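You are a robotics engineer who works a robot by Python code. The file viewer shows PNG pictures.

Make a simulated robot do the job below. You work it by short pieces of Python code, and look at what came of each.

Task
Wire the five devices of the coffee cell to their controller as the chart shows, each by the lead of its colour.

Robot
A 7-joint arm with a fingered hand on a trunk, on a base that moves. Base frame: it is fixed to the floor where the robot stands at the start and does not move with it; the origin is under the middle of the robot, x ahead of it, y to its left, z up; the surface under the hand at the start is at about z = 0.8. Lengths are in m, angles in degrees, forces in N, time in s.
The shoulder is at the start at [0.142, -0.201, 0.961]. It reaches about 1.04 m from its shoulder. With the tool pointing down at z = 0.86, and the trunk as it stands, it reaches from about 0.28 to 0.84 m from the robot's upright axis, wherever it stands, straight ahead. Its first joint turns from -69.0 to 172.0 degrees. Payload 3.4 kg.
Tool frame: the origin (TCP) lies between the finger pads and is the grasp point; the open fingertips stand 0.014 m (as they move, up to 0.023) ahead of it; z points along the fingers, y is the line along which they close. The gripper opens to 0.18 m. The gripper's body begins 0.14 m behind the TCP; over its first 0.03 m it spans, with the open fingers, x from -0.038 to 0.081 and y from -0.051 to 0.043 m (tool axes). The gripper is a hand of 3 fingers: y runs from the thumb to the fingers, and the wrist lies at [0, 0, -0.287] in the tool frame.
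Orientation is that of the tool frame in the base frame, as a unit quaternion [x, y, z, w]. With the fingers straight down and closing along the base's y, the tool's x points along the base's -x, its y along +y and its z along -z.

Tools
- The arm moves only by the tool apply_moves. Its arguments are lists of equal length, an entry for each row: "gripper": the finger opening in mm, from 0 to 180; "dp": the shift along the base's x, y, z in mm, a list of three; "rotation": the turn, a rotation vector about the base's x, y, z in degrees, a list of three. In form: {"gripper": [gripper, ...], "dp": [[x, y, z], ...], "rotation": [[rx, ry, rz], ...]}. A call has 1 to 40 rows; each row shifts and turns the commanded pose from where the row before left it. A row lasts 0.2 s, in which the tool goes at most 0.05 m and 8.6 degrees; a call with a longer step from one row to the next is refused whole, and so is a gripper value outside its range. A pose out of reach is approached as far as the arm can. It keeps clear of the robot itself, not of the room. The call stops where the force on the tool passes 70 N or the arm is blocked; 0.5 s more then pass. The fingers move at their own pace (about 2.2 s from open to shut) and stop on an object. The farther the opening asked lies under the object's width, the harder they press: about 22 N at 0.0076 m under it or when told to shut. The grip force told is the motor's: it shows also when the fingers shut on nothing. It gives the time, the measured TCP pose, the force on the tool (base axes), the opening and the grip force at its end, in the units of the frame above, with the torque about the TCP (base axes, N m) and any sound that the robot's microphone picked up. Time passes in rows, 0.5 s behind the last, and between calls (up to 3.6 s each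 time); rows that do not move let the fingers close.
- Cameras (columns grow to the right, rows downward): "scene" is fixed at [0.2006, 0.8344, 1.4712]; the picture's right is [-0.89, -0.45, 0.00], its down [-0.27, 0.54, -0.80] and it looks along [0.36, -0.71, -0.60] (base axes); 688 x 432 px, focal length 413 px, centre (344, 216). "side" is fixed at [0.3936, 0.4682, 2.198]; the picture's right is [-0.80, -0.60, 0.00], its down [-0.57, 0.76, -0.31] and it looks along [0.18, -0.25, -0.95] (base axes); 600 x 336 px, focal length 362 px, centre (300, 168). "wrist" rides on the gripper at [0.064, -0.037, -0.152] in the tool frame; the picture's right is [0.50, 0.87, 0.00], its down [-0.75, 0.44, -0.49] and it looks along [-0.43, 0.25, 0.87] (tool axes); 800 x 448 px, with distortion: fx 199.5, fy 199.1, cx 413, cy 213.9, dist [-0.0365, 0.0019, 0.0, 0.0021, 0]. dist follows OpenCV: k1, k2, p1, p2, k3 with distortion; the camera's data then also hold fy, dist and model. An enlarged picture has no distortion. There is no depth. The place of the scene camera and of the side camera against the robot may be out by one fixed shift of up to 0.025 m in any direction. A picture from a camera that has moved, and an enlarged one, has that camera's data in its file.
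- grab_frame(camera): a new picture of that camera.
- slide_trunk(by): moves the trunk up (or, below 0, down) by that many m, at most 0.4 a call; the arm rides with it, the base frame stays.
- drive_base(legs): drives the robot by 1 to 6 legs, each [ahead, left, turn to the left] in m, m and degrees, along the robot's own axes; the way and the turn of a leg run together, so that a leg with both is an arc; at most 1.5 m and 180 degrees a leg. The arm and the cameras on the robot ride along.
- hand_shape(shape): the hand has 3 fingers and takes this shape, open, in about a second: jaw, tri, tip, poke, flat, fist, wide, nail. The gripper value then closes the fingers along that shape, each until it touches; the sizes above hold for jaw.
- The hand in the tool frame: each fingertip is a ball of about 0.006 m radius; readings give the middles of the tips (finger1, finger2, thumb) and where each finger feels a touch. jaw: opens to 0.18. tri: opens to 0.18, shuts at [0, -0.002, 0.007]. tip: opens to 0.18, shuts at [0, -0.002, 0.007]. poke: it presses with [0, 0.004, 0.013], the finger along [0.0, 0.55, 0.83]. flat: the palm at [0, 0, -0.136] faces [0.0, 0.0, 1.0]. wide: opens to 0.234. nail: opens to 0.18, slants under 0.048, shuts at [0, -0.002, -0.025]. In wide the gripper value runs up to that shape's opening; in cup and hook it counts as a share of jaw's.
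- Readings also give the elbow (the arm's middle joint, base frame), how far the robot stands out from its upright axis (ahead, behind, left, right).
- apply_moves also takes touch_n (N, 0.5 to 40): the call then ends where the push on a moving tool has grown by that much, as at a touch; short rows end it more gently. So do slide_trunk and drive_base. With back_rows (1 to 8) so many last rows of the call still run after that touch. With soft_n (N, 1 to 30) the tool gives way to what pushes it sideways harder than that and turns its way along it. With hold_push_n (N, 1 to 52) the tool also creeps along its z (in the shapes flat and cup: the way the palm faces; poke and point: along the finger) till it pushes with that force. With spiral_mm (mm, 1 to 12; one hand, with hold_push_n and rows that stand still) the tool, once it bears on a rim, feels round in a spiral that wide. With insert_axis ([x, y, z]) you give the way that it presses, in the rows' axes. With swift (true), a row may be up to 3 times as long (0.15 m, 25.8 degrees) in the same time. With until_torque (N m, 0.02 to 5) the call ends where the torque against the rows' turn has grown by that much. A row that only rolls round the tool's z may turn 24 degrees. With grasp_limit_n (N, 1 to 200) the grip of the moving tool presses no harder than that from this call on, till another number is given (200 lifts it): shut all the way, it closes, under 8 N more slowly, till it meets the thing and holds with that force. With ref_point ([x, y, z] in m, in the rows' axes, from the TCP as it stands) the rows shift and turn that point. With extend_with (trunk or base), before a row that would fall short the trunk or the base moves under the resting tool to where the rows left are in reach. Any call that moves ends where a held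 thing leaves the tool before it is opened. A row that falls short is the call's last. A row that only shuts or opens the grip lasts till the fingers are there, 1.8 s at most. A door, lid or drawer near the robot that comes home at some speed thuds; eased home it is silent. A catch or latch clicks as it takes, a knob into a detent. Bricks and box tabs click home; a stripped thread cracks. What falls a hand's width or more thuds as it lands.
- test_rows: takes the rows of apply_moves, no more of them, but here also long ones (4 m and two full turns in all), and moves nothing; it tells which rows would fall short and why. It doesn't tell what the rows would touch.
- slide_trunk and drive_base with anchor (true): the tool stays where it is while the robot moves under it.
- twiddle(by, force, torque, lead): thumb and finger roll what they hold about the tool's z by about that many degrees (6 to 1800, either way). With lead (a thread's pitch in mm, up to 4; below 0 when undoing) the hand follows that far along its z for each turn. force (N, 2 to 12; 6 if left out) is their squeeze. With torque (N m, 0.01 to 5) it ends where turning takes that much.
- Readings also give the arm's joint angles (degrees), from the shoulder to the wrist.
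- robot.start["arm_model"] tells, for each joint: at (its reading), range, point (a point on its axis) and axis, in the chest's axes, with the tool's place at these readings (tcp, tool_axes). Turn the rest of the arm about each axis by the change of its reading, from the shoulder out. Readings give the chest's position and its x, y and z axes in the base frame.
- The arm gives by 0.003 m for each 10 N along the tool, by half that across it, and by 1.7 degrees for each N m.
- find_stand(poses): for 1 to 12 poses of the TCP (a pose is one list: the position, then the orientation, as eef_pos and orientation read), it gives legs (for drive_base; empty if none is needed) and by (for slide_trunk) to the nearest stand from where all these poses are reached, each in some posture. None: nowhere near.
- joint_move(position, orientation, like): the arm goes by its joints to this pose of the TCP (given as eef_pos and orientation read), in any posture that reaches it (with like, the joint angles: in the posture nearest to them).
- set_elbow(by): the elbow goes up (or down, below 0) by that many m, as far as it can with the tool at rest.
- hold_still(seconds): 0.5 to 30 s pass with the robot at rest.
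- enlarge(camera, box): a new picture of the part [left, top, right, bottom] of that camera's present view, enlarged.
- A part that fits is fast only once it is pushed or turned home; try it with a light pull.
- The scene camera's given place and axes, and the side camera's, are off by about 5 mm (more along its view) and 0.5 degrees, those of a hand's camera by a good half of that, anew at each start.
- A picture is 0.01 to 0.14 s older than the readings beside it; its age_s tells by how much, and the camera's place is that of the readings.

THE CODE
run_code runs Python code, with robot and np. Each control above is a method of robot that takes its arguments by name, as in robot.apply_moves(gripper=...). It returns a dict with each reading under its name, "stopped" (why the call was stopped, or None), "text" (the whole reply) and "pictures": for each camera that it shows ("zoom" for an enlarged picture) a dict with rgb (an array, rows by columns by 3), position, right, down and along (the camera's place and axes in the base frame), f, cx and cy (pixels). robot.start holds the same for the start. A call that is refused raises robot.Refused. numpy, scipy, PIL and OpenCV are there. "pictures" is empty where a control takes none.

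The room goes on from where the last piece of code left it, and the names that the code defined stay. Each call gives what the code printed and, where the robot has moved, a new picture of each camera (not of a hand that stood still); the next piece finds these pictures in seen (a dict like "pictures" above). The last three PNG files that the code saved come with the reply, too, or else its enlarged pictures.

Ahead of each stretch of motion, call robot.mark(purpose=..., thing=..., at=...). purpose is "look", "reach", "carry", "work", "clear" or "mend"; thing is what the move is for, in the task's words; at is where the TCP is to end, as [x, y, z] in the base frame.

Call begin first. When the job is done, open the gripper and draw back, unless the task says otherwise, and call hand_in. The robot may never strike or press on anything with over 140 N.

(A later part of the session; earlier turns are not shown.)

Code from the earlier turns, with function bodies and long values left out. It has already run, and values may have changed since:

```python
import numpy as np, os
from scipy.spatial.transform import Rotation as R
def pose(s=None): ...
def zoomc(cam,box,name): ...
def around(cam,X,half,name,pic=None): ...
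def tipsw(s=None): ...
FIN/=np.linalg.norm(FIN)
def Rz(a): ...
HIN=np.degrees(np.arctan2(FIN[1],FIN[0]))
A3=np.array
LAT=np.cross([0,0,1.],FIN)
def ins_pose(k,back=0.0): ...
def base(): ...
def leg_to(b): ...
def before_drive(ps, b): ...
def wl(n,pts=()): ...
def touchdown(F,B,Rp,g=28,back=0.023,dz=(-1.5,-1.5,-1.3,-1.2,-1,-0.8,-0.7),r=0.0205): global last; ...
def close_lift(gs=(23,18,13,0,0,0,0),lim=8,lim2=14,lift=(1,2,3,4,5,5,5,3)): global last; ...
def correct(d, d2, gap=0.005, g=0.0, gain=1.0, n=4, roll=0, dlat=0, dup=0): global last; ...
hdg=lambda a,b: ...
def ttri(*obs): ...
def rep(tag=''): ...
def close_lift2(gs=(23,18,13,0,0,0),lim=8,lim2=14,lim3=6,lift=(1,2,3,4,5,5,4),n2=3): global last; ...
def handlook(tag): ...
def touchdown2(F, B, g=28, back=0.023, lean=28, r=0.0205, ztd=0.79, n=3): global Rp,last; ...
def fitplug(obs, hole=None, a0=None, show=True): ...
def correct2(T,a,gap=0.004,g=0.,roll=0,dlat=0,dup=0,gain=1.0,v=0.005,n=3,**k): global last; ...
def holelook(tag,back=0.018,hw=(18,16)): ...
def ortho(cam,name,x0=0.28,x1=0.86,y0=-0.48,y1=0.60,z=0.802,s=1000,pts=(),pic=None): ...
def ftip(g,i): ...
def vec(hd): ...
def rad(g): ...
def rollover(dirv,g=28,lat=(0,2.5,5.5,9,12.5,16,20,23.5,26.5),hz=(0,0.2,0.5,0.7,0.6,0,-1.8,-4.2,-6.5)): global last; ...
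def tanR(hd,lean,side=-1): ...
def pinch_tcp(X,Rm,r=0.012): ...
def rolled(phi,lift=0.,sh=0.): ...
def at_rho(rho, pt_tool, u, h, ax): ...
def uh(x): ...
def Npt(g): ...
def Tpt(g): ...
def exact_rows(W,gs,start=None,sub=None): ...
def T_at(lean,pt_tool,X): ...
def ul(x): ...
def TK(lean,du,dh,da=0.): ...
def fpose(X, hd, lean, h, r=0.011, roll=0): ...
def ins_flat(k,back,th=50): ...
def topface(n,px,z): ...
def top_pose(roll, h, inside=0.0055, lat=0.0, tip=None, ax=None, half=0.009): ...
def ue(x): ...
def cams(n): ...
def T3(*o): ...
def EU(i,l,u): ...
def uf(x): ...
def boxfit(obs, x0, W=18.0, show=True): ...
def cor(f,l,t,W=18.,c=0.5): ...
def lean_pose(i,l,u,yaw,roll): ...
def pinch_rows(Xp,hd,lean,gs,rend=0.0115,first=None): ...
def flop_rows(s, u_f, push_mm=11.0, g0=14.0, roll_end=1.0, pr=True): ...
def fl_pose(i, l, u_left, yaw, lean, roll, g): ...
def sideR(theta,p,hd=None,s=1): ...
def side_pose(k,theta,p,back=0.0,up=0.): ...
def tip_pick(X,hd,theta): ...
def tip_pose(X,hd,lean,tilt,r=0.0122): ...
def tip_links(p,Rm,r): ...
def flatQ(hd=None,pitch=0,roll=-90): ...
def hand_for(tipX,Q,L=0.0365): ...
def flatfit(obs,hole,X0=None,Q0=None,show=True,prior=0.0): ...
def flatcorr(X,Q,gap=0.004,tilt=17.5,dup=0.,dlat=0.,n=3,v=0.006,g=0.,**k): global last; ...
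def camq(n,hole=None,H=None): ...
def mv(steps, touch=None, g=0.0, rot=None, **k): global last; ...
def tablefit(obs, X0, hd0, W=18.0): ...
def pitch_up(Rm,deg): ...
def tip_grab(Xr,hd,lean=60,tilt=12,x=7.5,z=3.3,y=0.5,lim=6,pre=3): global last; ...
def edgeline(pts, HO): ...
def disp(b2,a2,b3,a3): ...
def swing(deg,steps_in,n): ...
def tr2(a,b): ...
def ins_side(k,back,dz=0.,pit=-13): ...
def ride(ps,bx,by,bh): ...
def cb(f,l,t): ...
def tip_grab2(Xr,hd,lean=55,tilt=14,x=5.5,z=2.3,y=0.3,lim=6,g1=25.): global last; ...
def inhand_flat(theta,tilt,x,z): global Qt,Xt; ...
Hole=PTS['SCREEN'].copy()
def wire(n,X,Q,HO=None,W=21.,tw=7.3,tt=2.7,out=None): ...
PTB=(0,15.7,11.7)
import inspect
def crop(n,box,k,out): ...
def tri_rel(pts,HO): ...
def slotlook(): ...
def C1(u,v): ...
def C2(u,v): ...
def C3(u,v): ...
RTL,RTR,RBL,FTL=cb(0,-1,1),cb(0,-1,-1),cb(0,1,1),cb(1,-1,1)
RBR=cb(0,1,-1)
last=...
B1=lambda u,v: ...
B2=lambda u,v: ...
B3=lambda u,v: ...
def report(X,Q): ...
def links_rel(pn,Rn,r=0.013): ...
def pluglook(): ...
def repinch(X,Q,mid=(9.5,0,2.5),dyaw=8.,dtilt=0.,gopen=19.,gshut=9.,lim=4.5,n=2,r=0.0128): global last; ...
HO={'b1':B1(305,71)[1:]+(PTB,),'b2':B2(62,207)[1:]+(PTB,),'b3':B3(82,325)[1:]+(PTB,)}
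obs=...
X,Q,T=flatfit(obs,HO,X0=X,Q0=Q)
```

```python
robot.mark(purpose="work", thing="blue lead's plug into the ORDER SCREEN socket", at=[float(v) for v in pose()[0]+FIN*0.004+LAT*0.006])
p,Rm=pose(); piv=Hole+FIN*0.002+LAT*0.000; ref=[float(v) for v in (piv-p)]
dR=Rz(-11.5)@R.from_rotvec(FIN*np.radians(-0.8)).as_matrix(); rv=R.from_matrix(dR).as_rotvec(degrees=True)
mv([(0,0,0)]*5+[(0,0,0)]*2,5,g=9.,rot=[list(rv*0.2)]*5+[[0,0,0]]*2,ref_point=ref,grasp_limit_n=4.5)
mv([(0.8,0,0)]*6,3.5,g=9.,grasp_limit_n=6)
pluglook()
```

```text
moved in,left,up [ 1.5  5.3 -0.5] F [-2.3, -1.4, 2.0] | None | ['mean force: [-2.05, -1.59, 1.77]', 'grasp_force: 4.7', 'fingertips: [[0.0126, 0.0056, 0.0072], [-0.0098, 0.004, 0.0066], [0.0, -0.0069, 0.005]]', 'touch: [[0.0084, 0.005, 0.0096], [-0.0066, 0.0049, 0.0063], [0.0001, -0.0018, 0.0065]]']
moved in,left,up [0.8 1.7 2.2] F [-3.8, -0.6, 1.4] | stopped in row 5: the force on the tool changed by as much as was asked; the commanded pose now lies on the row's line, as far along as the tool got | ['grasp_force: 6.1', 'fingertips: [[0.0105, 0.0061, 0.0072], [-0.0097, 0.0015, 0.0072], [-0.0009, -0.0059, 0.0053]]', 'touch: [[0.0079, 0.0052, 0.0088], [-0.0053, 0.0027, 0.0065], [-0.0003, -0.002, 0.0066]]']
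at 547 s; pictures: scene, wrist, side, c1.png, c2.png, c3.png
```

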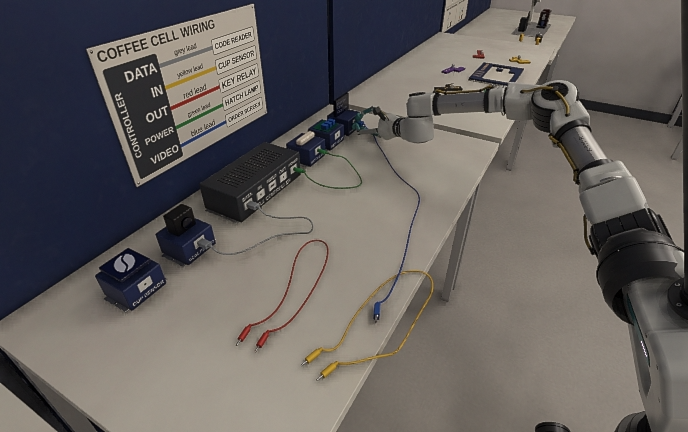

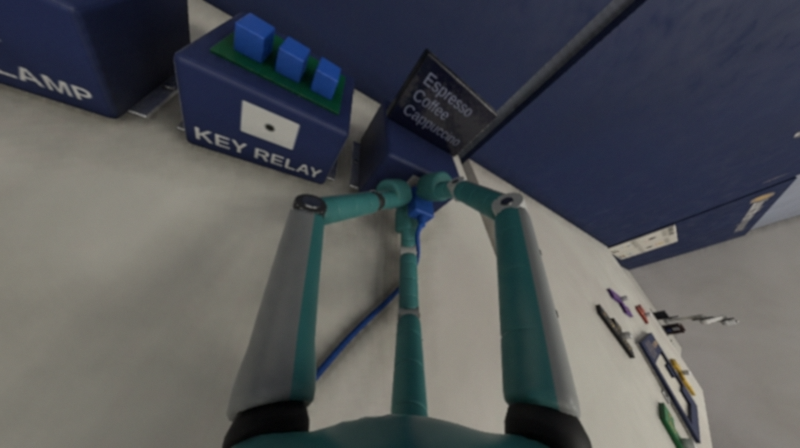

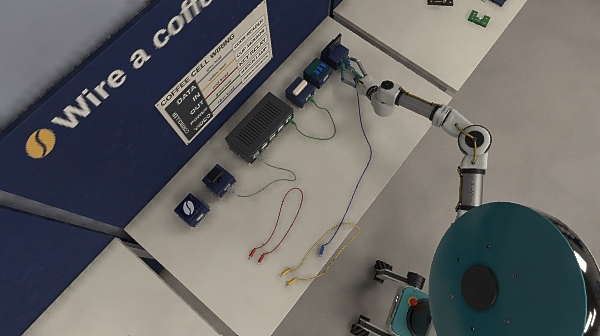

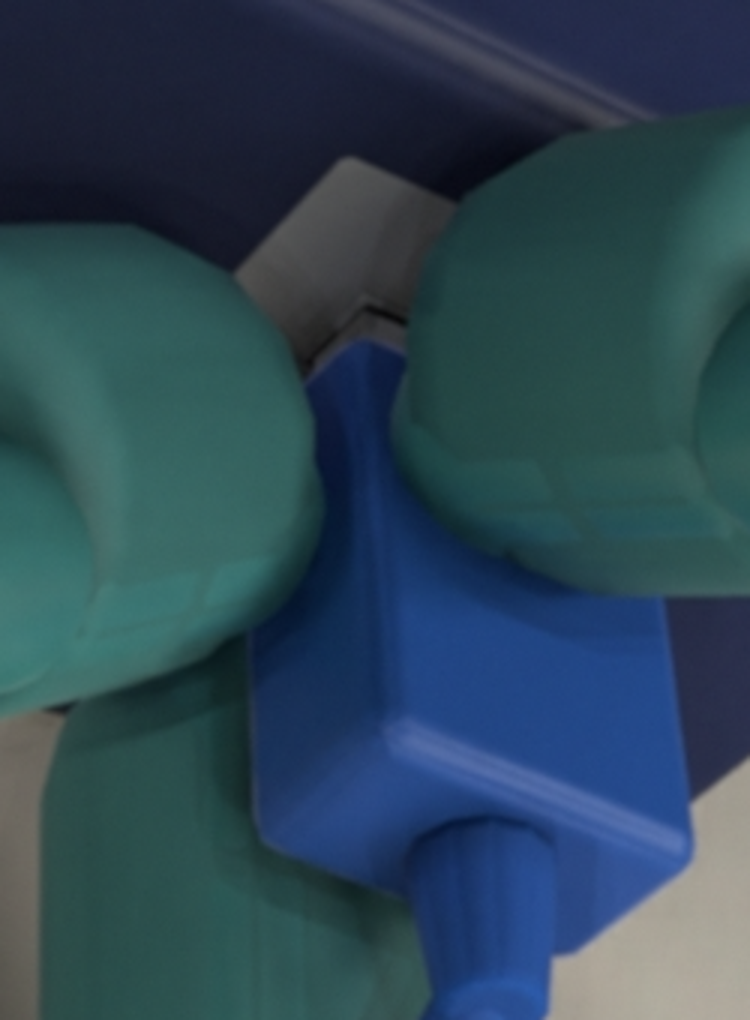

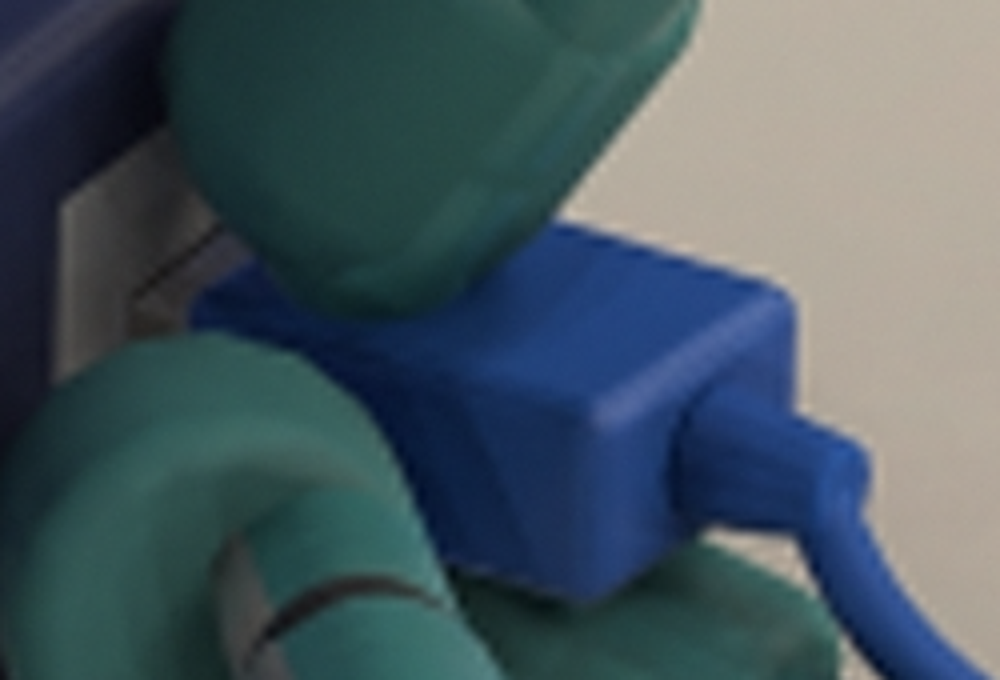

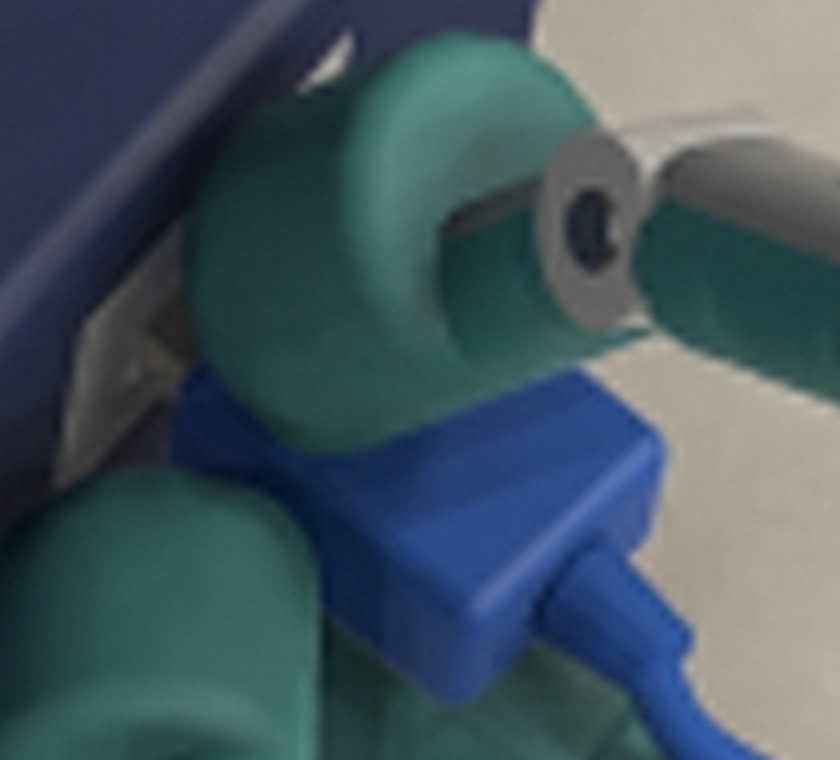

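```python
HO={'b1':B1(346,153)[1:]+(PTB,),'b2':B2(62,207)[1:]+(PTB,),'b3':B3(82,325)[1:]+(PTB,)}
obs=[B1(398,735)+(RTL,),B1(687,848)+(RTR,),B1(265,838)+(RBL,),B1(362,344)+(FTL,),
     B2(600,415)+(RTL,),B2(787,300)+(RTR,),B2(590,597)+(RBL,),B2(197,310)+(FTL,),
     B3(475,608)+(RTL,),B3(660,445)+(RTR,),B3(462,703)+(RBL,),B3(182,388)+(FTL,)]
X,Q,T=flatfit(obs,HO,X0=X,Q0=Q); report(X,Q); links_rel(*pose(),0.012)
```

```text
tip in,left,up [3.  1.1 0.4] yaw -3.3 pitch 0.5 roll -87.8 rms 0.37 | moved in hand [-0.4  9.4 -0. ] [  1.4  -0.3 -14.5]
res [0.6 0.2 1.3 0.5 0.8 0.7 0.6 0.3 0.6 0.8 0.6 0.3]
[ 15.2 -10.5   5.3]
[9.7 9.3 8. ]
[12.9  1.8 16.3]
corner [2.9 8.1 0.6]
corner [ 2.1 -5.9  0.1]
tilt 18.9 tool z [ 0.87 -0.39 -0.3 ]
   f1 [[-20.0, 8.0, 50.0], [-34.0, 2.0, 83.0], [-76.0, 11.0, 115.0]]
   f2 [[-27.0, 8.0, 31.0], [-58.0, -0.0, 14.0], [-111.0, 8.0, 14.0]]
   th [[-18.0, 25.0, 38.0], [-26.0, 60.0, 40.0], [-64.0, 96.0, 52.0]]
at 547 s; pictures: none, as the robot has not moved
```

```python
Rup0=np.array([[0,0,1.],[-1,0,0],[0,-1,0]])
def Rhtr(psi,tau,rho): return R.from_euler('ZYX',[psi,tau,rho],degrees=True).as_matrix()@Rup0
def htr(Rm): return R.from_matrix(Rm@Rup0.T).as_euler('ZYX',degrees=True)
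def tips_nom(r): return [A3([0.866*r,0.5*r,0.0068]),A3([-0.866*r,0.5*r,0.0068]),A3([0,-r,0.006])]
def boxdist(P,X,Q,W=21.):
    q=Q.T@(P-X)*1000; d=np.abs(q-A3([13.5,0,0]))-A3([13.5,5.1,W/2]); return np.linalg.norm(np.maximum(d,0))+min(d.max(),0)
def roll_plan(X,Q,n=12,show=True,x0=None,xe=9.,tau_e=17.):
    p,Rm=pose(); e0=htr(Rm); f20=Q.T@(tipsw()[1]-X)*1000; x0=f20[0]
    K=[0,0.12,0.33,0.6,0.85,1.0]
    psi=[e0[0],e0[0]+7,HIN-7,HIN-3,HIN-1,HIN]; tau=[e0[1],e0[1]+5,28,25,19,tau_e]
    rho=[e0[2],e0[2]+6,-60,-36,-12,0]
    gs=[19,21,26,29,28,26.5]
    xs=[x0,x0-0.7,x0-2.2,x0-2.0,x0-1.0,x0-0.5]
    Ls=[f20[2],f20[2]+0.3,10.5,12.3,14.6,16.2]; Us=[-11.5,-11.7,-11.8,-11.6,-10.5,-8.6]
    W=[];G=[]
    for t in np.linspace(0,1,n+1)[1:]:
        f=lambda a:float(np.interp(t,K,a))
        Rn=Rhtr(f(psi),f(tau),f(rho)); g=f(gs); r=0.577*(g+7)/1000
        F2=X+Q@A3([f(xs),-f(Us),f(Ls)])/1000; pn=F2-Rn@tips_nom(r)[1]; W.append((pn,Rn)); G.append(g)
        if show:
            T3=[pn+Rn@v for v in tips_nom(r)]; L=tip_links(pn,Rn,r)
            print(round(t,2),'g',round(g,1),'clear',[round(boxdist(v,X,Q)-6,1) for v in T3],'to plate',[round(float((Hole-v)@FIN*1000),0) for v in T3],'knuckle z',((L[:,1:,2].min(1)-0.8)*1000).round(0))
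    return W,G
print(htr(pose()[1]))
W,G=roll_plan(X,Q)
```

```text
[-23.9097  17.2042 -98.1934]
0.08 g 20.4 clear [np.float64(2.7), np.float64(0.5), np.float64(15.3)] to plate [14.0, 24.0, 13.0] knuckle z [86. 12. 45.]
0.17 g 22.1 clear [np.float64(3.8), np.float64(0.6), np.float64(15.4)] to plate [13.0, 24.0, 13.0] knuckle z [86. 12. 54.]
0.25 g 24.1 clear [np.float64(4.1), np.float64(0.7), np.float64(13.9)] to plate [14.0, 25.0, 12.0] knuckle z [82. 11. 66.]
0.33 g 26.0 clear [np.float64(2.8), np.float64(0.7), np.float64(12.4)] to plate [14.0, 25.0, 11.0] knuckle z [76. 11. 77.]
0.42 g 27.0 clear [np.float64(1.8), np.float64(0.7), np.float64(11.7)] to plate [15.0, 25.0, 10.0] knuckle z [72. 11. 82.]
0.5 g 27.9 clear [np.float64(0.5), np.float64(0.7), np.float64(11.3)] to plate [16.0, 25.0, 10.0] knuckle z [66. 11. 87.]
0.58 g 28.8 clear [np.float64(0.3), np.float64(0.7), np.float64(11.2)] to plate [17.0, 25.0, 10.0] knuckle z [60. 12. 91.]
0.67 g 28.7 clear [np.float64(0.9), np.float64(0.7), np.float64(10.9)] to plate [19.0, 25.0, 11.0] knuckle z [53. 13. 94.]
0.75 g 28.4 clear [np.float64(2.1), np.float64(0.6), np.float64(10.9)] to plate [21.0, 24.0, 12.0] knuckle z [45. 15. 95.]
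0.83 g 28.1 clear [np.float64(2.7), np.float64(0.7), np.float64(10.6)] to plate [22.0, 24.0, 14.0] knuckle z [36. 17. 96.]
0.92 g 27.3 clear [np.float64(2.0), np.float64(0.6), np.float64(9.8)] to plate [23.0, 24.0, 15.0] knuckle z [29. 20. 95.]
1.0 g 26.5 clear [np.float64(1.1), np.float64(0.7), np.float64(8.8)] to plate [23.0, 23.0, 16.0] knuckle z [23. 23. 94.]
at 547 s; pictures: none, as the robot has not moved
```

```python
src=inspect.getsource(roll_plan).replace("gs=[19,21,26,29,28,26.5]","gs=[19,21,27,31,29,27]")
exec(src)
W,G=roll_plan(X,Q,n=15,show=False)
p,Rm=pose()
W=[(a-FIN*0.0008,b) for a,b in W]
pe,Re=W[-1]
W=[(p-FIN*0.0004,Rm)]+W+[(pe+Re@A3([0,0.0008,0]),Re),(pe+Re@A3([0,0.0026,0]),Re),(pe+Re@A3([0,0.0030,0]),Re),(pe+Re@A3([0,0.0030,0]),Re)]
G=[19.]+G+[14.,14.,14.,14.]
rw=exact_rows(W,G); print(len(rw['gripper'])); print(robot.test_rows(**rw)['text'][:400])
print(np.round(rw['dp'],1).tolist())
```

```text
23
every row is in reach
fingertips at the last pose, as now bent (base frame): [[0.757, -0.399, 0.83], [0.759, -0.378, 0.834], [0.759, -0.388, 0.842]]
[[-0.4, 0.0, 0.0], [3.0, 5.1, 1.0], [-0.0, -0.6, 1.2], [0.1, -0.9, 1.0], [0.1, -0.9, 1.0], [0.1, -1.1, 0.8], [0.1, -1.1, 0.8], [0.1, -1.3, 0.6], [0.1, -1.3, 0.6], [-0.3, -1.6, 0.5], [-0.3, -1.7, 0.3], [-0.4, -1.7, 0.1], [-0.4, -1.8, -0.1], [-0.9, -1.3, -0.9], [-0.8, -1.2, -1.1], [-0.8, -1.0, -1.3], [-0.6, -0.6, -1.3], [-0.4, -0.1, -0.9], [-0.4, 0.1, -0.9], [-0.2, 0.0, -0.8], [-0.5, 0.0, -1.7], [-0.1, 0.0, -0.4], [0.0, 0.0, 0.0]]
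at 547 s; pictures: scene, wrist, side
```

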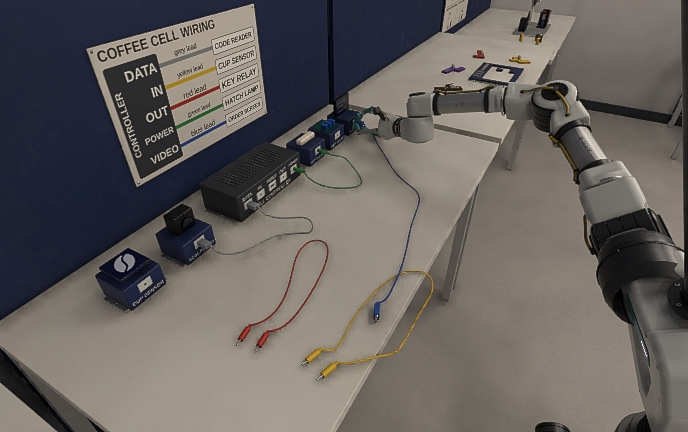

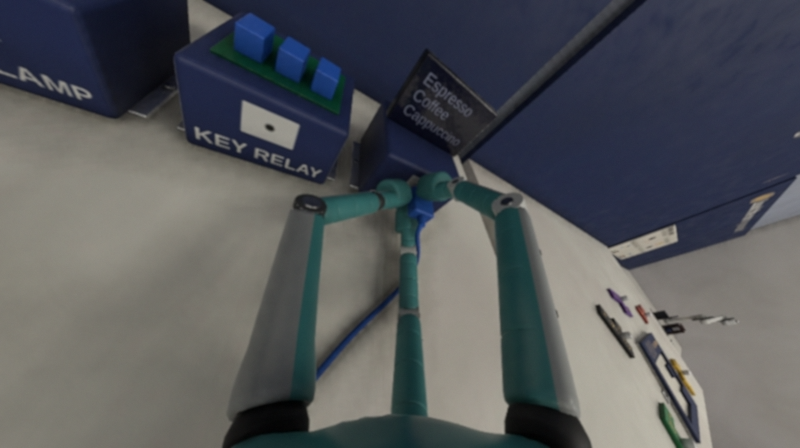

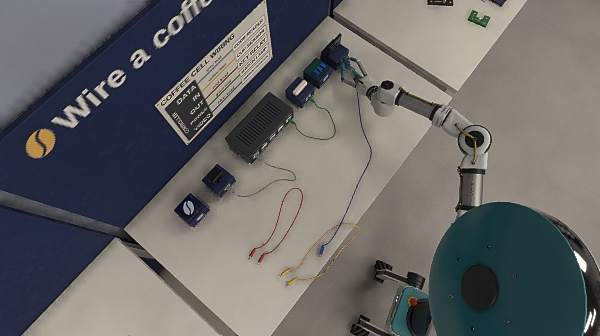

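```python
src2=src.replace("Ls=[f20[2],f20[2]+0.3,10.5,12.3,14.6,16.2]","Ls=[4.5,6.5,10.0,12.3,14.6,16.2]").replace("xs=[x0,x0-0.7,x0-2.2,x0-2.0,x0-1.0,x0-0.5]","xs=[x0-1.5,x0-1.7,x0-2.2,x0-2.0,x0-1.0,x0-0.5]").replace("e0[1]+5,28,25,19","e0[1]+6,29,26,19.5")
exec(src2)
W,G=roll_plan(X,Q,n=15,show=False)
p,Rm=pose()
W=[(a-FIN*0.0008,b) for a,b in W]
pe,Re=W[-1]
W=[(p+(W[0][0]-p)*0.6,Rm)]+W+[(pe+Re@A3([0,0.0008,0]),Re),(pe+Re@A3([0,0.0026,0]),Re),(pe+Re@A3([0,0.0030,0]),Re),(pe+Re@A3([0,0.0030,0]),Re)]
G=[19.]+G+[14.,14.,14.,14.]
rw=exact_rows(W,G); print(np.round(rw['dp'][:6],1).tolist())
robot.mark(purpose="reach", thing="blue lead's plug (upright grip to push it home in the ORDER SCREEN socket)", at=[float(v) for v in W[-1][0]])
last=robot.apply_moves(**rw,grasp_limit_n=14); rep()
zoomc('wrist',[365,160,475,245],'b1')
around('scene',Hole-FIN*0.018,8,'b2'); around('side',Hole-FIN*0.018,6,'b3')
```

```text
[[0.8, 1.6, 0.6], [0.5, 1.1, 0.4], [0.5, 0.1, 1.2], [0.2, -0.7, 1.0], [0.2, -0.7, 1.0], [0.3, -0.9, 0.8]]
 None [0.7521, -0.3873, 0.8389] [-0.9, -1.1, 1.1] ['clock: 553.3', 'opening: 0.0198', 'grasp_force: 9.6', 'fingertips: [[0.0085, 0.0053, 0.0049], [-0.0073, 0.0052, 0.006], [-0.0003, -0.0148, 0.0064]]', 'touch: [[0.0063, 0.0034, 0.0052], [-0.006, 0.0017, 0.0037], [-0.0008, -0.0111, 0.0052]]']
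at 553 s; pictures: scene, wrist, side, b1.png, b2.png, b3.png
```

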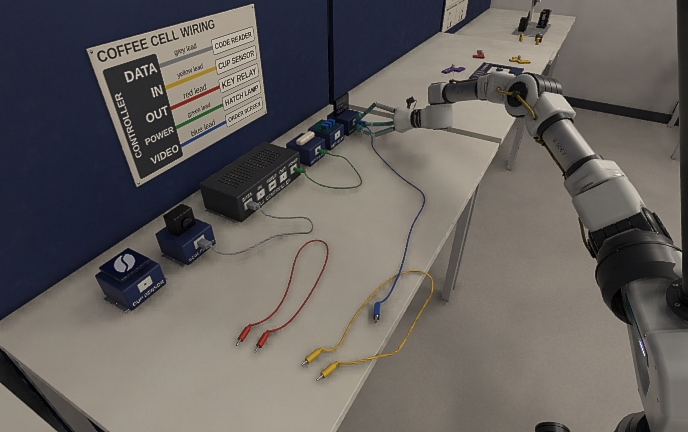

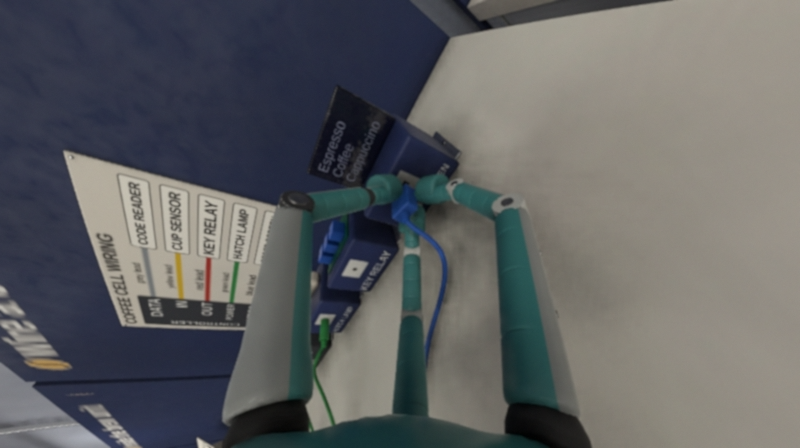

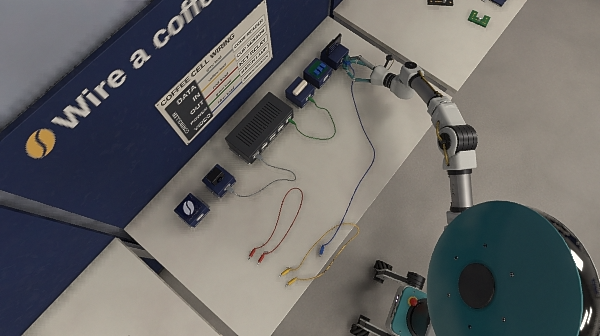

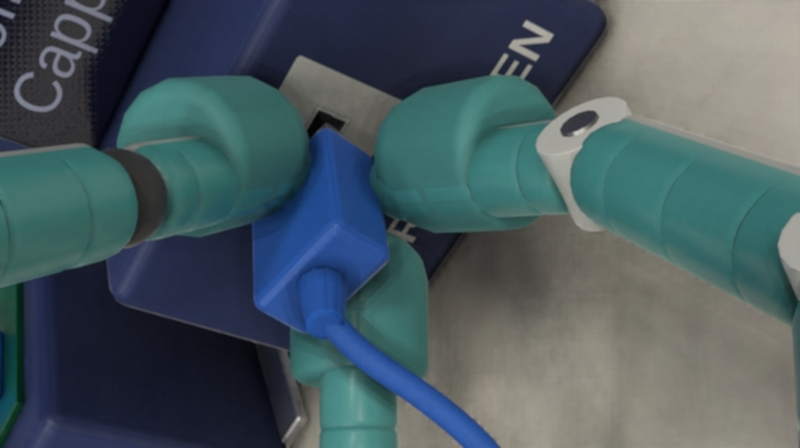

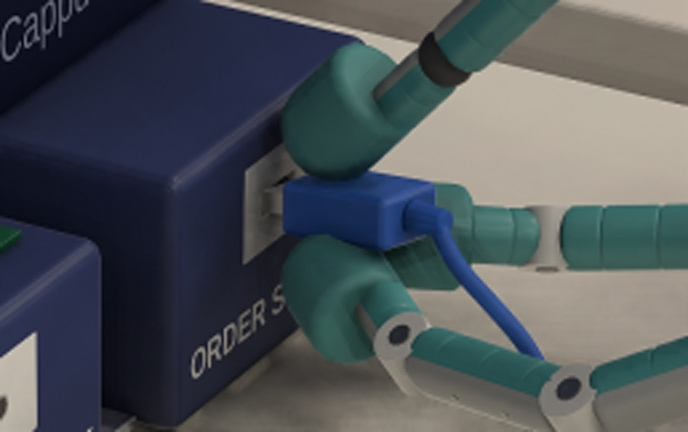

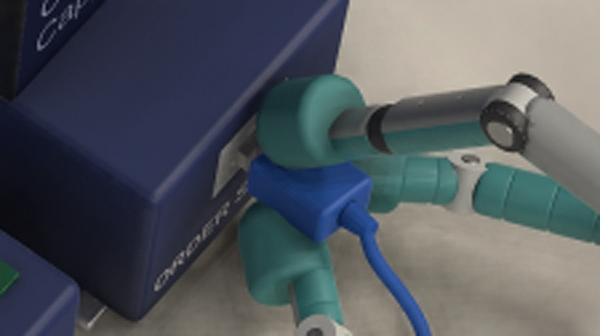

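```python
crop('b1',(230,40,430,350),3,'c1'); crop('b2',(230,120,480,290),4,'c2'); crop('b3',(200,70,410,260),4,'c3')
```

```text
at 553 s; pictures: c1.png, c2.png, c3.png
```

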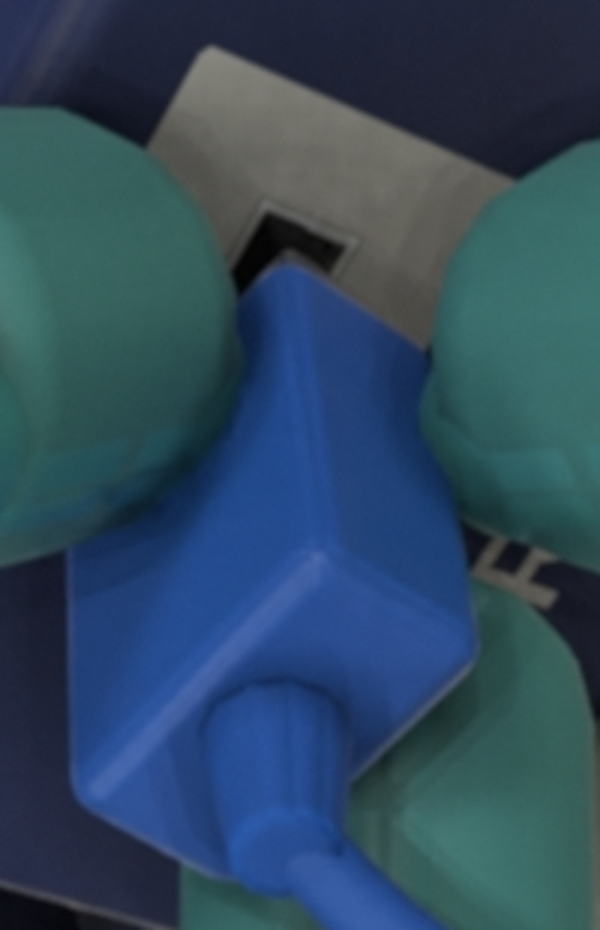

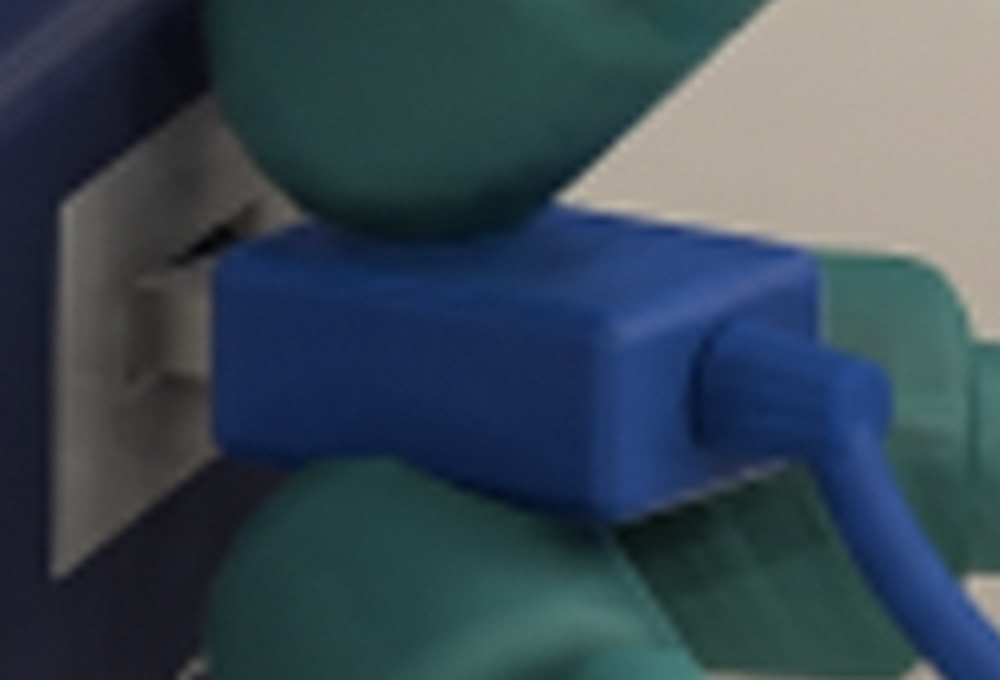

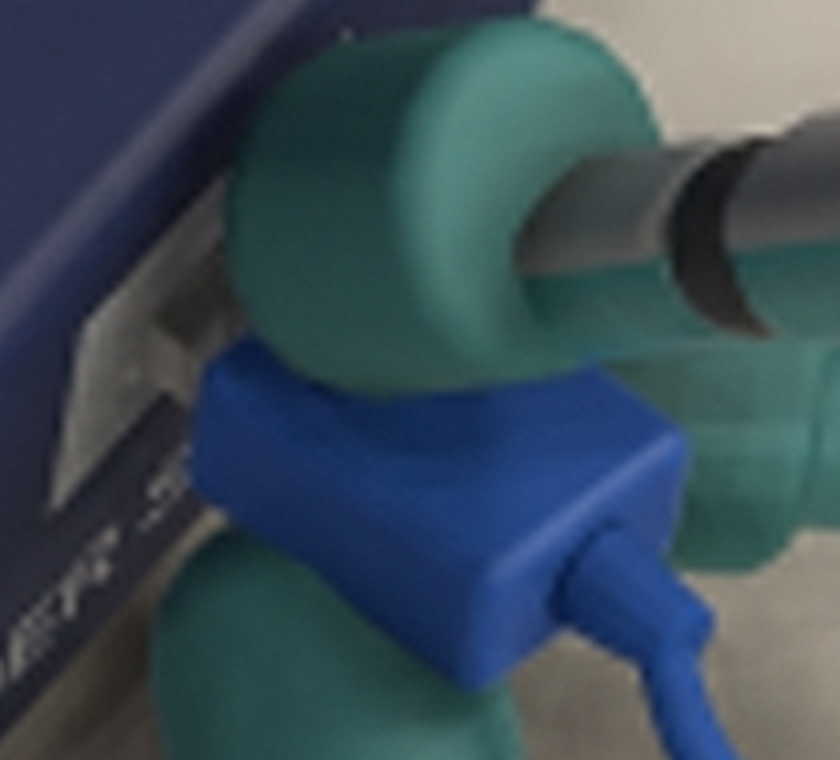

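```python
B1=lambda u,v:('b1',230+u/3,40+v/3)
STR=(-0.7,-6.3,3.3); FTR=cb(1,-1,-1); FBL=cb(1,1,1)
HO={'b1':B1(270,210)[1:]+(STR,),'b2':B2(62,207)[1:]+(PTB,),'b3':B3(82,325)[1:]+(PTB,)}
obs=[B1(320,558)+(RTR,),B1(82,797)+(RTL,),B1(473,655)+(RBR,),B1(290,268)+(FTR,),
     B2(612,335)+(RTL,),B2(812,260)+(RTR,),B2(608,517)+(RBL,),B2(222,268)+(FTL,),B2(225,450)+(FBL,),
     B3(488,583)+(RTL,),B3(683,442)+(RTR,),B3(472,685)+(RBL,),B3(210,378)+(FTL,),B3(195,478)+(FBL,)]
X,Q,T=flatfit(obs,HO,X0=X,Q0=Q); report(X,Q); print(htr(pose()[1])); links_rel(*pose(),0.012)
```

```text
tip in,left,up [-0.4  1.5  0.9] yaw -7.7 pitch -7.5 roll -81.2 rms 0.35 | moved in hand [-2.6  3.2  5.5] [ 7.7  6.9 -4.7]
res [0.5 0.6 1.3 0.3 0.2 0.9 0.5 0.3 0.6 0.7 0.6 0.7 0.3 0.4]
[ 14.1   8.4 -13.5]
[13.1 11.3  2. ]
[17.7 -9.2 -0.8]
corner [0.2 8.4 2. ]
corner [-1.9 -5.3 -0.1]
tilt 22.4 tool z [ 0.96 -0.04 -0.29]
[-2.3213 17.0792 -0.4066]
   f1 [[-25.0, -9.0, 32.0], [-49.0, -35.0, 23.0], [-100.0, -52.0, 29.0]]
   f2 [[-26.0, 12.0, 32.0], [-49.0, 37.0, 23.0], [-100.0, 54.0, 28.0]]
   th [[-20.0, 1.0, 49.0], [-31.0, 2.0, 83.0], [-73.0, 2.0, 117.0]]
at 553 s; pictures: none, as the robot has not moved
```

```python
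SLOTC=(1.15,0.3)
def aim_pose(X,Q,gap=2.5,pitch=-3.,dl=0.,du=0.,yaw=0.):
    p,Rm=pose(); T=X+Q[:,0]*0.0365; dR=flatQ(HIN+yaw,pitch,-90)@Q.T
    Tn=Hole+(-FIN*gap+LAT*(SLOTC[0]+dl)+A3([0,0,SLOTC[1]+du]))/1000
    return Tn+dR@(p-T),dR@Rm
def bodylow(pn,Rn): return round(float(min((pn+Rn@A3([x,y,z]))[2] for x in(-0.038,0.081) for y in(-0.051,0.043) for z in(-0.14,-0.17))-0.8)*1000)
for pit in (-5,-3,0):
    pn,Rn=aim_pose(X,Q,pitch=pit); print(pit,htr(Rn).round(1),'body',bodylow(pn,Rn),'wrist',(pn-Rn[:,2]*0.287).round(3)); links_rel(pn,Rn,0.010)
```

```text
-5 [ 3.6 15.7 -9.8] body 29 wrist [ 0.474 -0.41   0.915]
   f1 [[-25.0, -12.0, 33.0], [-44.0, -43.0, 29.0], [-92.0, -67.0, 35.0]]
   f2 [[-28.0, 4.0, 30.0], [-55.0, 25.0, 17.0], [-108.0, 35.0, 18.0]]
   th [[-23.0, -1.0, 46.0], [-35.0, 3.0, 80.0], [-77.0, 2.0, 113.0]]
-3 [  3.6  13.7 -10. ] body 22 wrist [ 0.472 -0.409  0.905]
   f1 [[-25.0, -12.0, 32.0], [-44.0, -43.0, 27.0], [-92.0, -67.0, 32.0]]
   f2 [[-28.0, 4.0, 29.0], [-54.0, 25.0, 15.0], [-107.0, 35.0, 14.0]]
   th [[-23.0, -1.0, 45.0], [-36.0, 3.0, 79.0], [-80.0, 2.0, 110.0]]
0 [  3.5  10.7 -10.3] body 13 wrist [ 0.469 -0.409  0.889]
   f1 [[-25.0, -12.0, 31.0], [-43.0, -43.0, 25.0], [-91.0, -67.0, 27.0]]
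   f2 [[-27.0, 4.0, 28.0], [-53.0, 25.0, 13.0], [-105.0, 35.0, 9.0]]
   th [[-23.0, -1.0, 44.0], [-38.0, 3.0, 77.0], [-84.0, 2.0, 106.0]]
at 553 s; pictures: none, as the robot has not moved
```

```python
def goto_aim(X,Q,g,back=0.,n=4,**k):
    global last
    p,Rm=pose(); pn,Rn=aim_pose(X,Q,**k)
    W=[]
    if back: W.append((p-FIN*back/1000,Rm))
    W+=[(pn,Rn),(pn,Rn)]
    rw=exact_rows(W,[g]*len(W),sub=([1] if back else [])+[n,1])
    last=robot.apply_moves(**rw); rep(); return pn,Rn
def uplook():
    zoomc('wrist',[365,160,475,245],'b1')
    around('scene',Hole-FIN*0.018,8,'b2'); around('side',Hole-FIN*0.018,6,'b3')
    crop('b1',(230,40,430,350),3,'c1'); crop('b2',(230,120,480,290),4,'c2'); crop('b3',(200,70,410,260),4,'c3')
robot.mark(purpose="carry", thing="blue lead's plug to the ORDER SCREEN socket", at=[float(v) for v in aim_pose(X,Q)[0]])
p0,R0=pose(); Xt=R0.T@(X-p0); Qt=R0.T@Q
goto_aim(X,Q,14.,back=1.5,gap=2.2,pitch=-3)
uplook()
```

```text
None [0.7513, -0.3913, 0.835] [-0.1, 0.4, 0.3] ['clock: 555.2', 'opening: 0.0172', 'grasp_force: 7.5', 'fingertips: [[0.004, 0.0022, 0.0044], [-0.0071, 0.007, 0.0054], [0.0002, -0.0107, 0.0052]]', 'touch: [[0.0008, 0.0012, 0.0041], [-0.0061, 0.0042, 0.005], [-0.0012, -0.0065, 0.005]]']
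at 555 s; pictures: scene, wrist, side, c1.png, c2.png, c3.png
```

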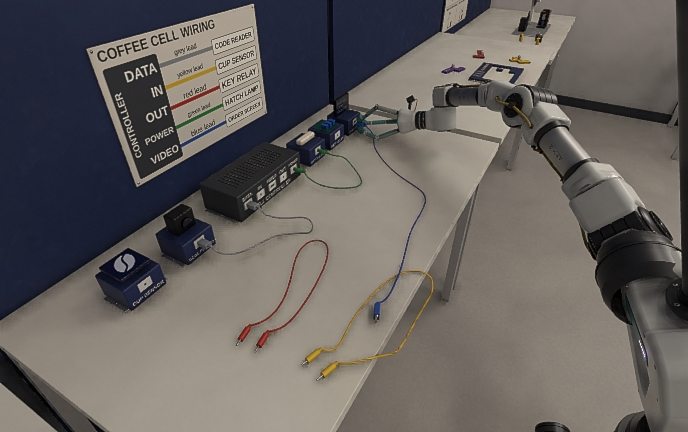

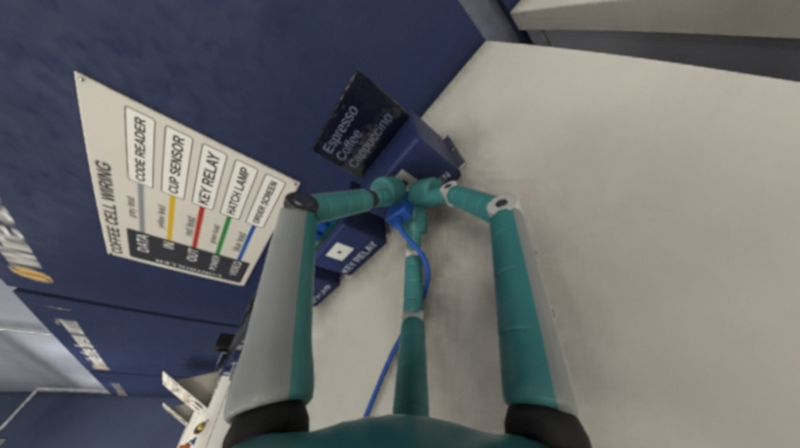

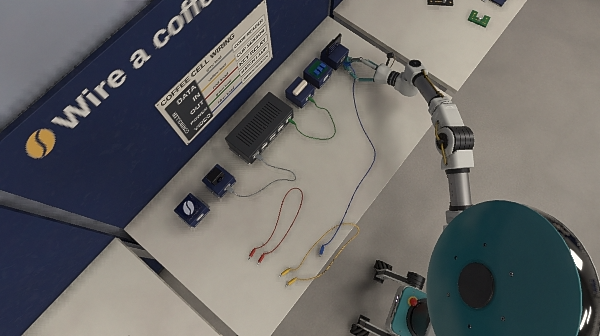

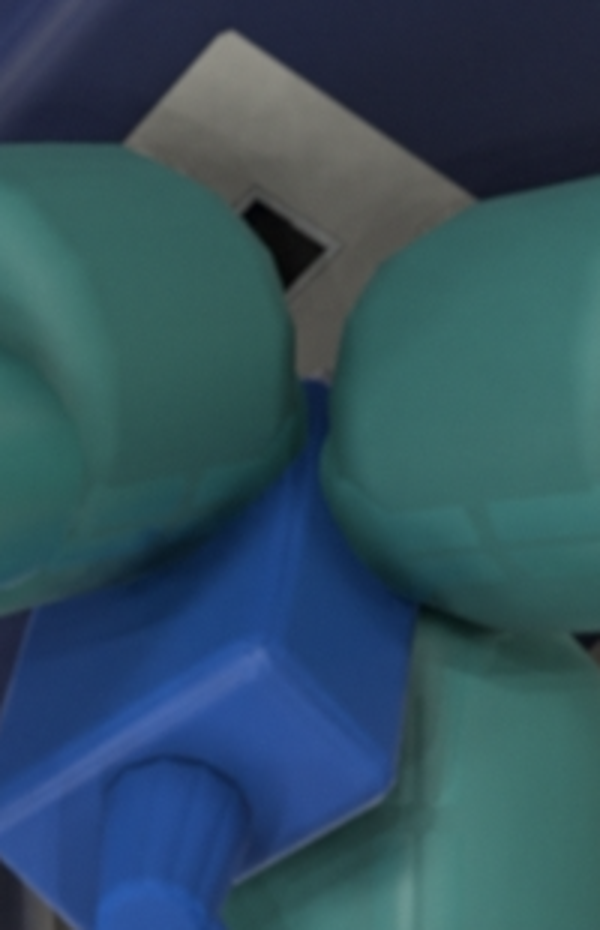

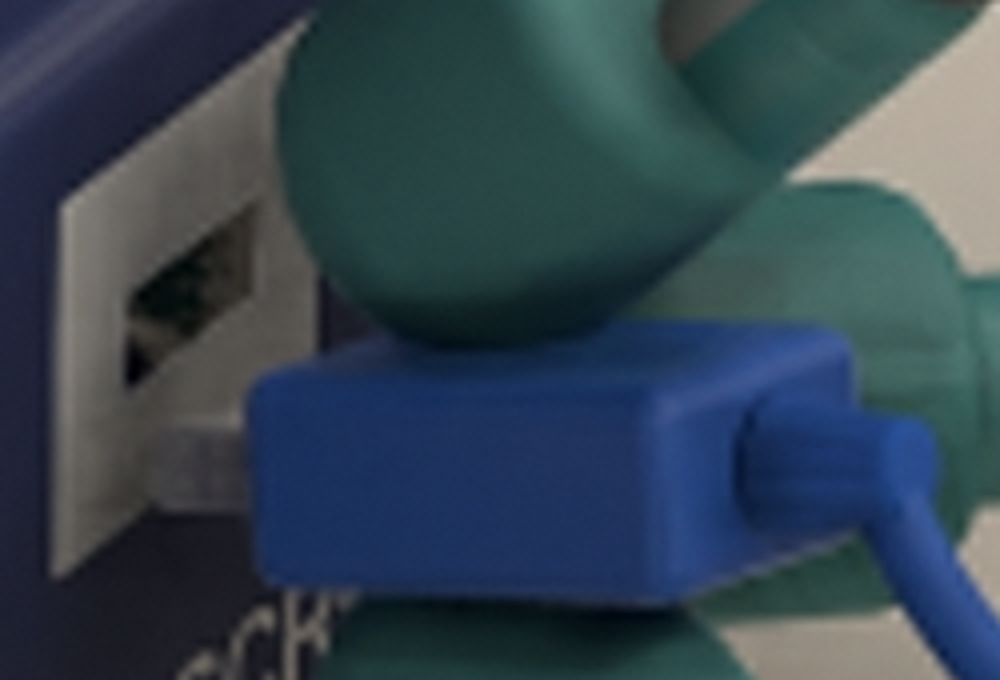

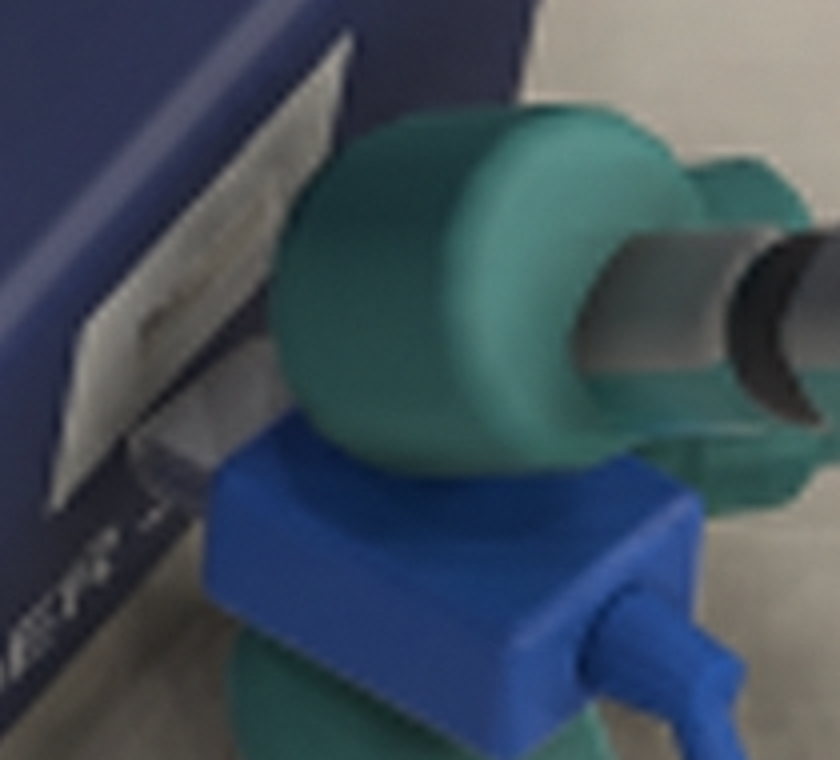

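```python
HO={'b1':B1(258,199)[1:]+(STR,),'b2':B2(62,207)[1:]+(PTB,),'b3':B3(82,325)[1:]+(PTB,)}
obs=[B1(258,657)+(RTR,),B1(390,785)+(RBR,),B1(315,386)+(FTR,),
     B2(660,408)+(RTL,),B2(845,338)+(RTR,),B2(668,598)+(RBL,),B2(258,390)+(FTL,),B2(268,578)+(FBL,),
     B3(513,650)+(RTL,),B3(697,503)+(RTR,),B3(505,755)+(RBL,),B3(220,475)+(FTL,),B3(210,588)+(FBL,)]
X,Q,T=flatfit(obs,HO,X0=X,Q0=Q); report(X,Q); print(htr(pose()[1])); links_rel(*pose(),0.012)
p,Rm=pose()
for t in last['touch']: print('touch',(Q.T@(p+Rm@A3(t)-X)*1000).round(1))
```

```text
tip in,left,up [-4.   4.9 -5.6] yaw -3.6 pitch -12.5 roll -79.1 rms 0.35 | moved in hand [-3.3  1.  -3.4] [2.8 4.7 3.7]
res [0.6 1.1 0.6 0.2 0.8 0.9 0.3 0.7 0.3 0.6 0.6 0.6 0.3]
[ 17.1   2.6 -13.6]
[16.3 11.3 -5.2]
[17.2 -7.8 -5. ]
corner [-3.7 11.8 -4.2]
corner [-5.2 -1.9 -6.8]
tilt 41.7 tool z [ 0.97  0.06 -0.24]
[ 3.8034 13.8215 -9.7185]
   f1 [[-24.0, -14.0, 30.0], [-43.0, -44.0, 24.0], [-91.0, -67.0, 30.0]]
   f2 [[-27.0, 7.0, 26.0], [-53.0, 27.0, 13.0], [-106.0, 36.0, 12.0]]
   th [[-22.0, 0.0, 45.0], [-35.0, 4.0, 79.0], [-79.0, 2.0, 109.0]]
touch [ 16.3   2.9 -10.4]
touch [16.   8.3 -5.1]
touch [16.8 -3.4 -5.4]
at 555 s; pictures: none, as the robot has not moved
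```

```python
def links_now(pn,Rn):
    rs=[float(np.hypot(t[0],t[1])) for t in last['fingertips']]
    out=[]
    for i,nm in enumerate(('f1','f2','th')):
        f=tip_links(pn,Rn,rs[i])[i]; print('  ',nm,[(A3([(x-Hole)@FIN,(x-Hole)@LAT,x[2]-0.8])*1000).round(0).tolist() for x in f])
for pit in (-13,-16,-19):
    pn,Rn=aim_pose(X,Q,pitch=pit,gap=2.5); print(pit,htr(Rn).round(1),'body',bodylow(pn,Rn)); links_now(pn,Rn)
```

```text
-13 [  7.   16.1 -20.5] body 30
   f1 [[-21.0, -12.0, 41.0], [-37.0, -45.0, 42.0], [-82.0, -76.0, 52.0]]
   f2 [[-25.0, -2.0, 34.0], [-54.0, 13.0, 17.0], [-107.0, 17.0, 16.0]]
   th [[-20.0, -4.0, 51.0], [-33.0, 5.0, 84.0], [-76.0, 5.0, 116.0]]
-16 [  7.2  19.1 -20. ] body 39
   f1 [[-21.0, -12.0, 42.0], [-37.0, -45.0, 43.0], [-81.0, -76.0, 56.0]]
   f2 [[-25.0, -2.0, 35.0], [-55.0, 13.0, 20.0], [-108.0, 17.0, 22.0]]
   th [[-19.0, -4.0, 52.0], [-30.0, 5.0, 85.0], [-72.0, 5.0, 119.0]]
-19 [  7.4  22.  -19.5] body 49
   f1 [[-21.0, -12.0, 43.0], [-36.0, -45.0, 45.0], [-80.0, -76.0, 60.0]]
   f2 [[-26.0, -2.0, 37.0], [-56.0, 13.0, 23.0], [-109.0, 17.0, 27.0]]
   th [[-18.0, -4.0, 53.0], [-28.0, 5.0, 87.0], [-68.0, 5.0, 123.0]]
at 555 s; pictures: none, as the robot has not moved
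```

```python
def goto_aim(X,Q,g,back=0.,n=4,lim=None,**k):
    global last
    p,Rm=pose(); pn,Rn=aim_pose(X,Q,**k)
    W=[]
    if back: W.append((p-FIN*back/1000,Rm))
    W+=[(pn,Rn),(pn,Rn)]
    rw=exact_rows(W,[g]*len(W),sub=([1] if back else [])+[n,1])
    last=robot.apply_moves(**rw,**({} if lim is None else dict(grasp_limit_n=lim))); rep(); return pn,Rn
goto_aim(X,Q,10.,n=3,lim=3.5,gap=2.5,pitch=-13,dl=0.0)
def uplook():
    zoomc('wrist',[365,160,475,245],'b1')
    around('scene',Hole-FIN*0.018,8,'b2'); around('side',Hole-FIN*0.018,6,'b3')
    crop('b1',(190,40,430,380),3,'c1'); crop('b2',(230,110,480,280),4,'c2'); crop('b3',(200,70,410,260),4,'c3')
B1=lambda u,v:('b1',190+u/3,40+v/3); B2=lambda u,v:('b2',230+u/4,110+v/4)
uplook()
```

```text
None [0.7538, -0.3985, 0.8445] [0.0, -1.2, -0.1] ['clock: 556.6', 'opening: 0.0116', 'grasp_force: 2.9', 'fingertips: [[0.0054, 0.003, 0.0045], [-0.0074, 0.0087, 0.0068], [0.0, -0.0118, 0.0068]]', 'touch: [[-0.0002, 0.0008, 0.0061], [-0.0055, 0.0033, 0.0064], [-0.0019, -0.0074, 0.0068]]']
at 557 s; pictures: scene, wrist, side, c1.png, c2.png, c3.png
```

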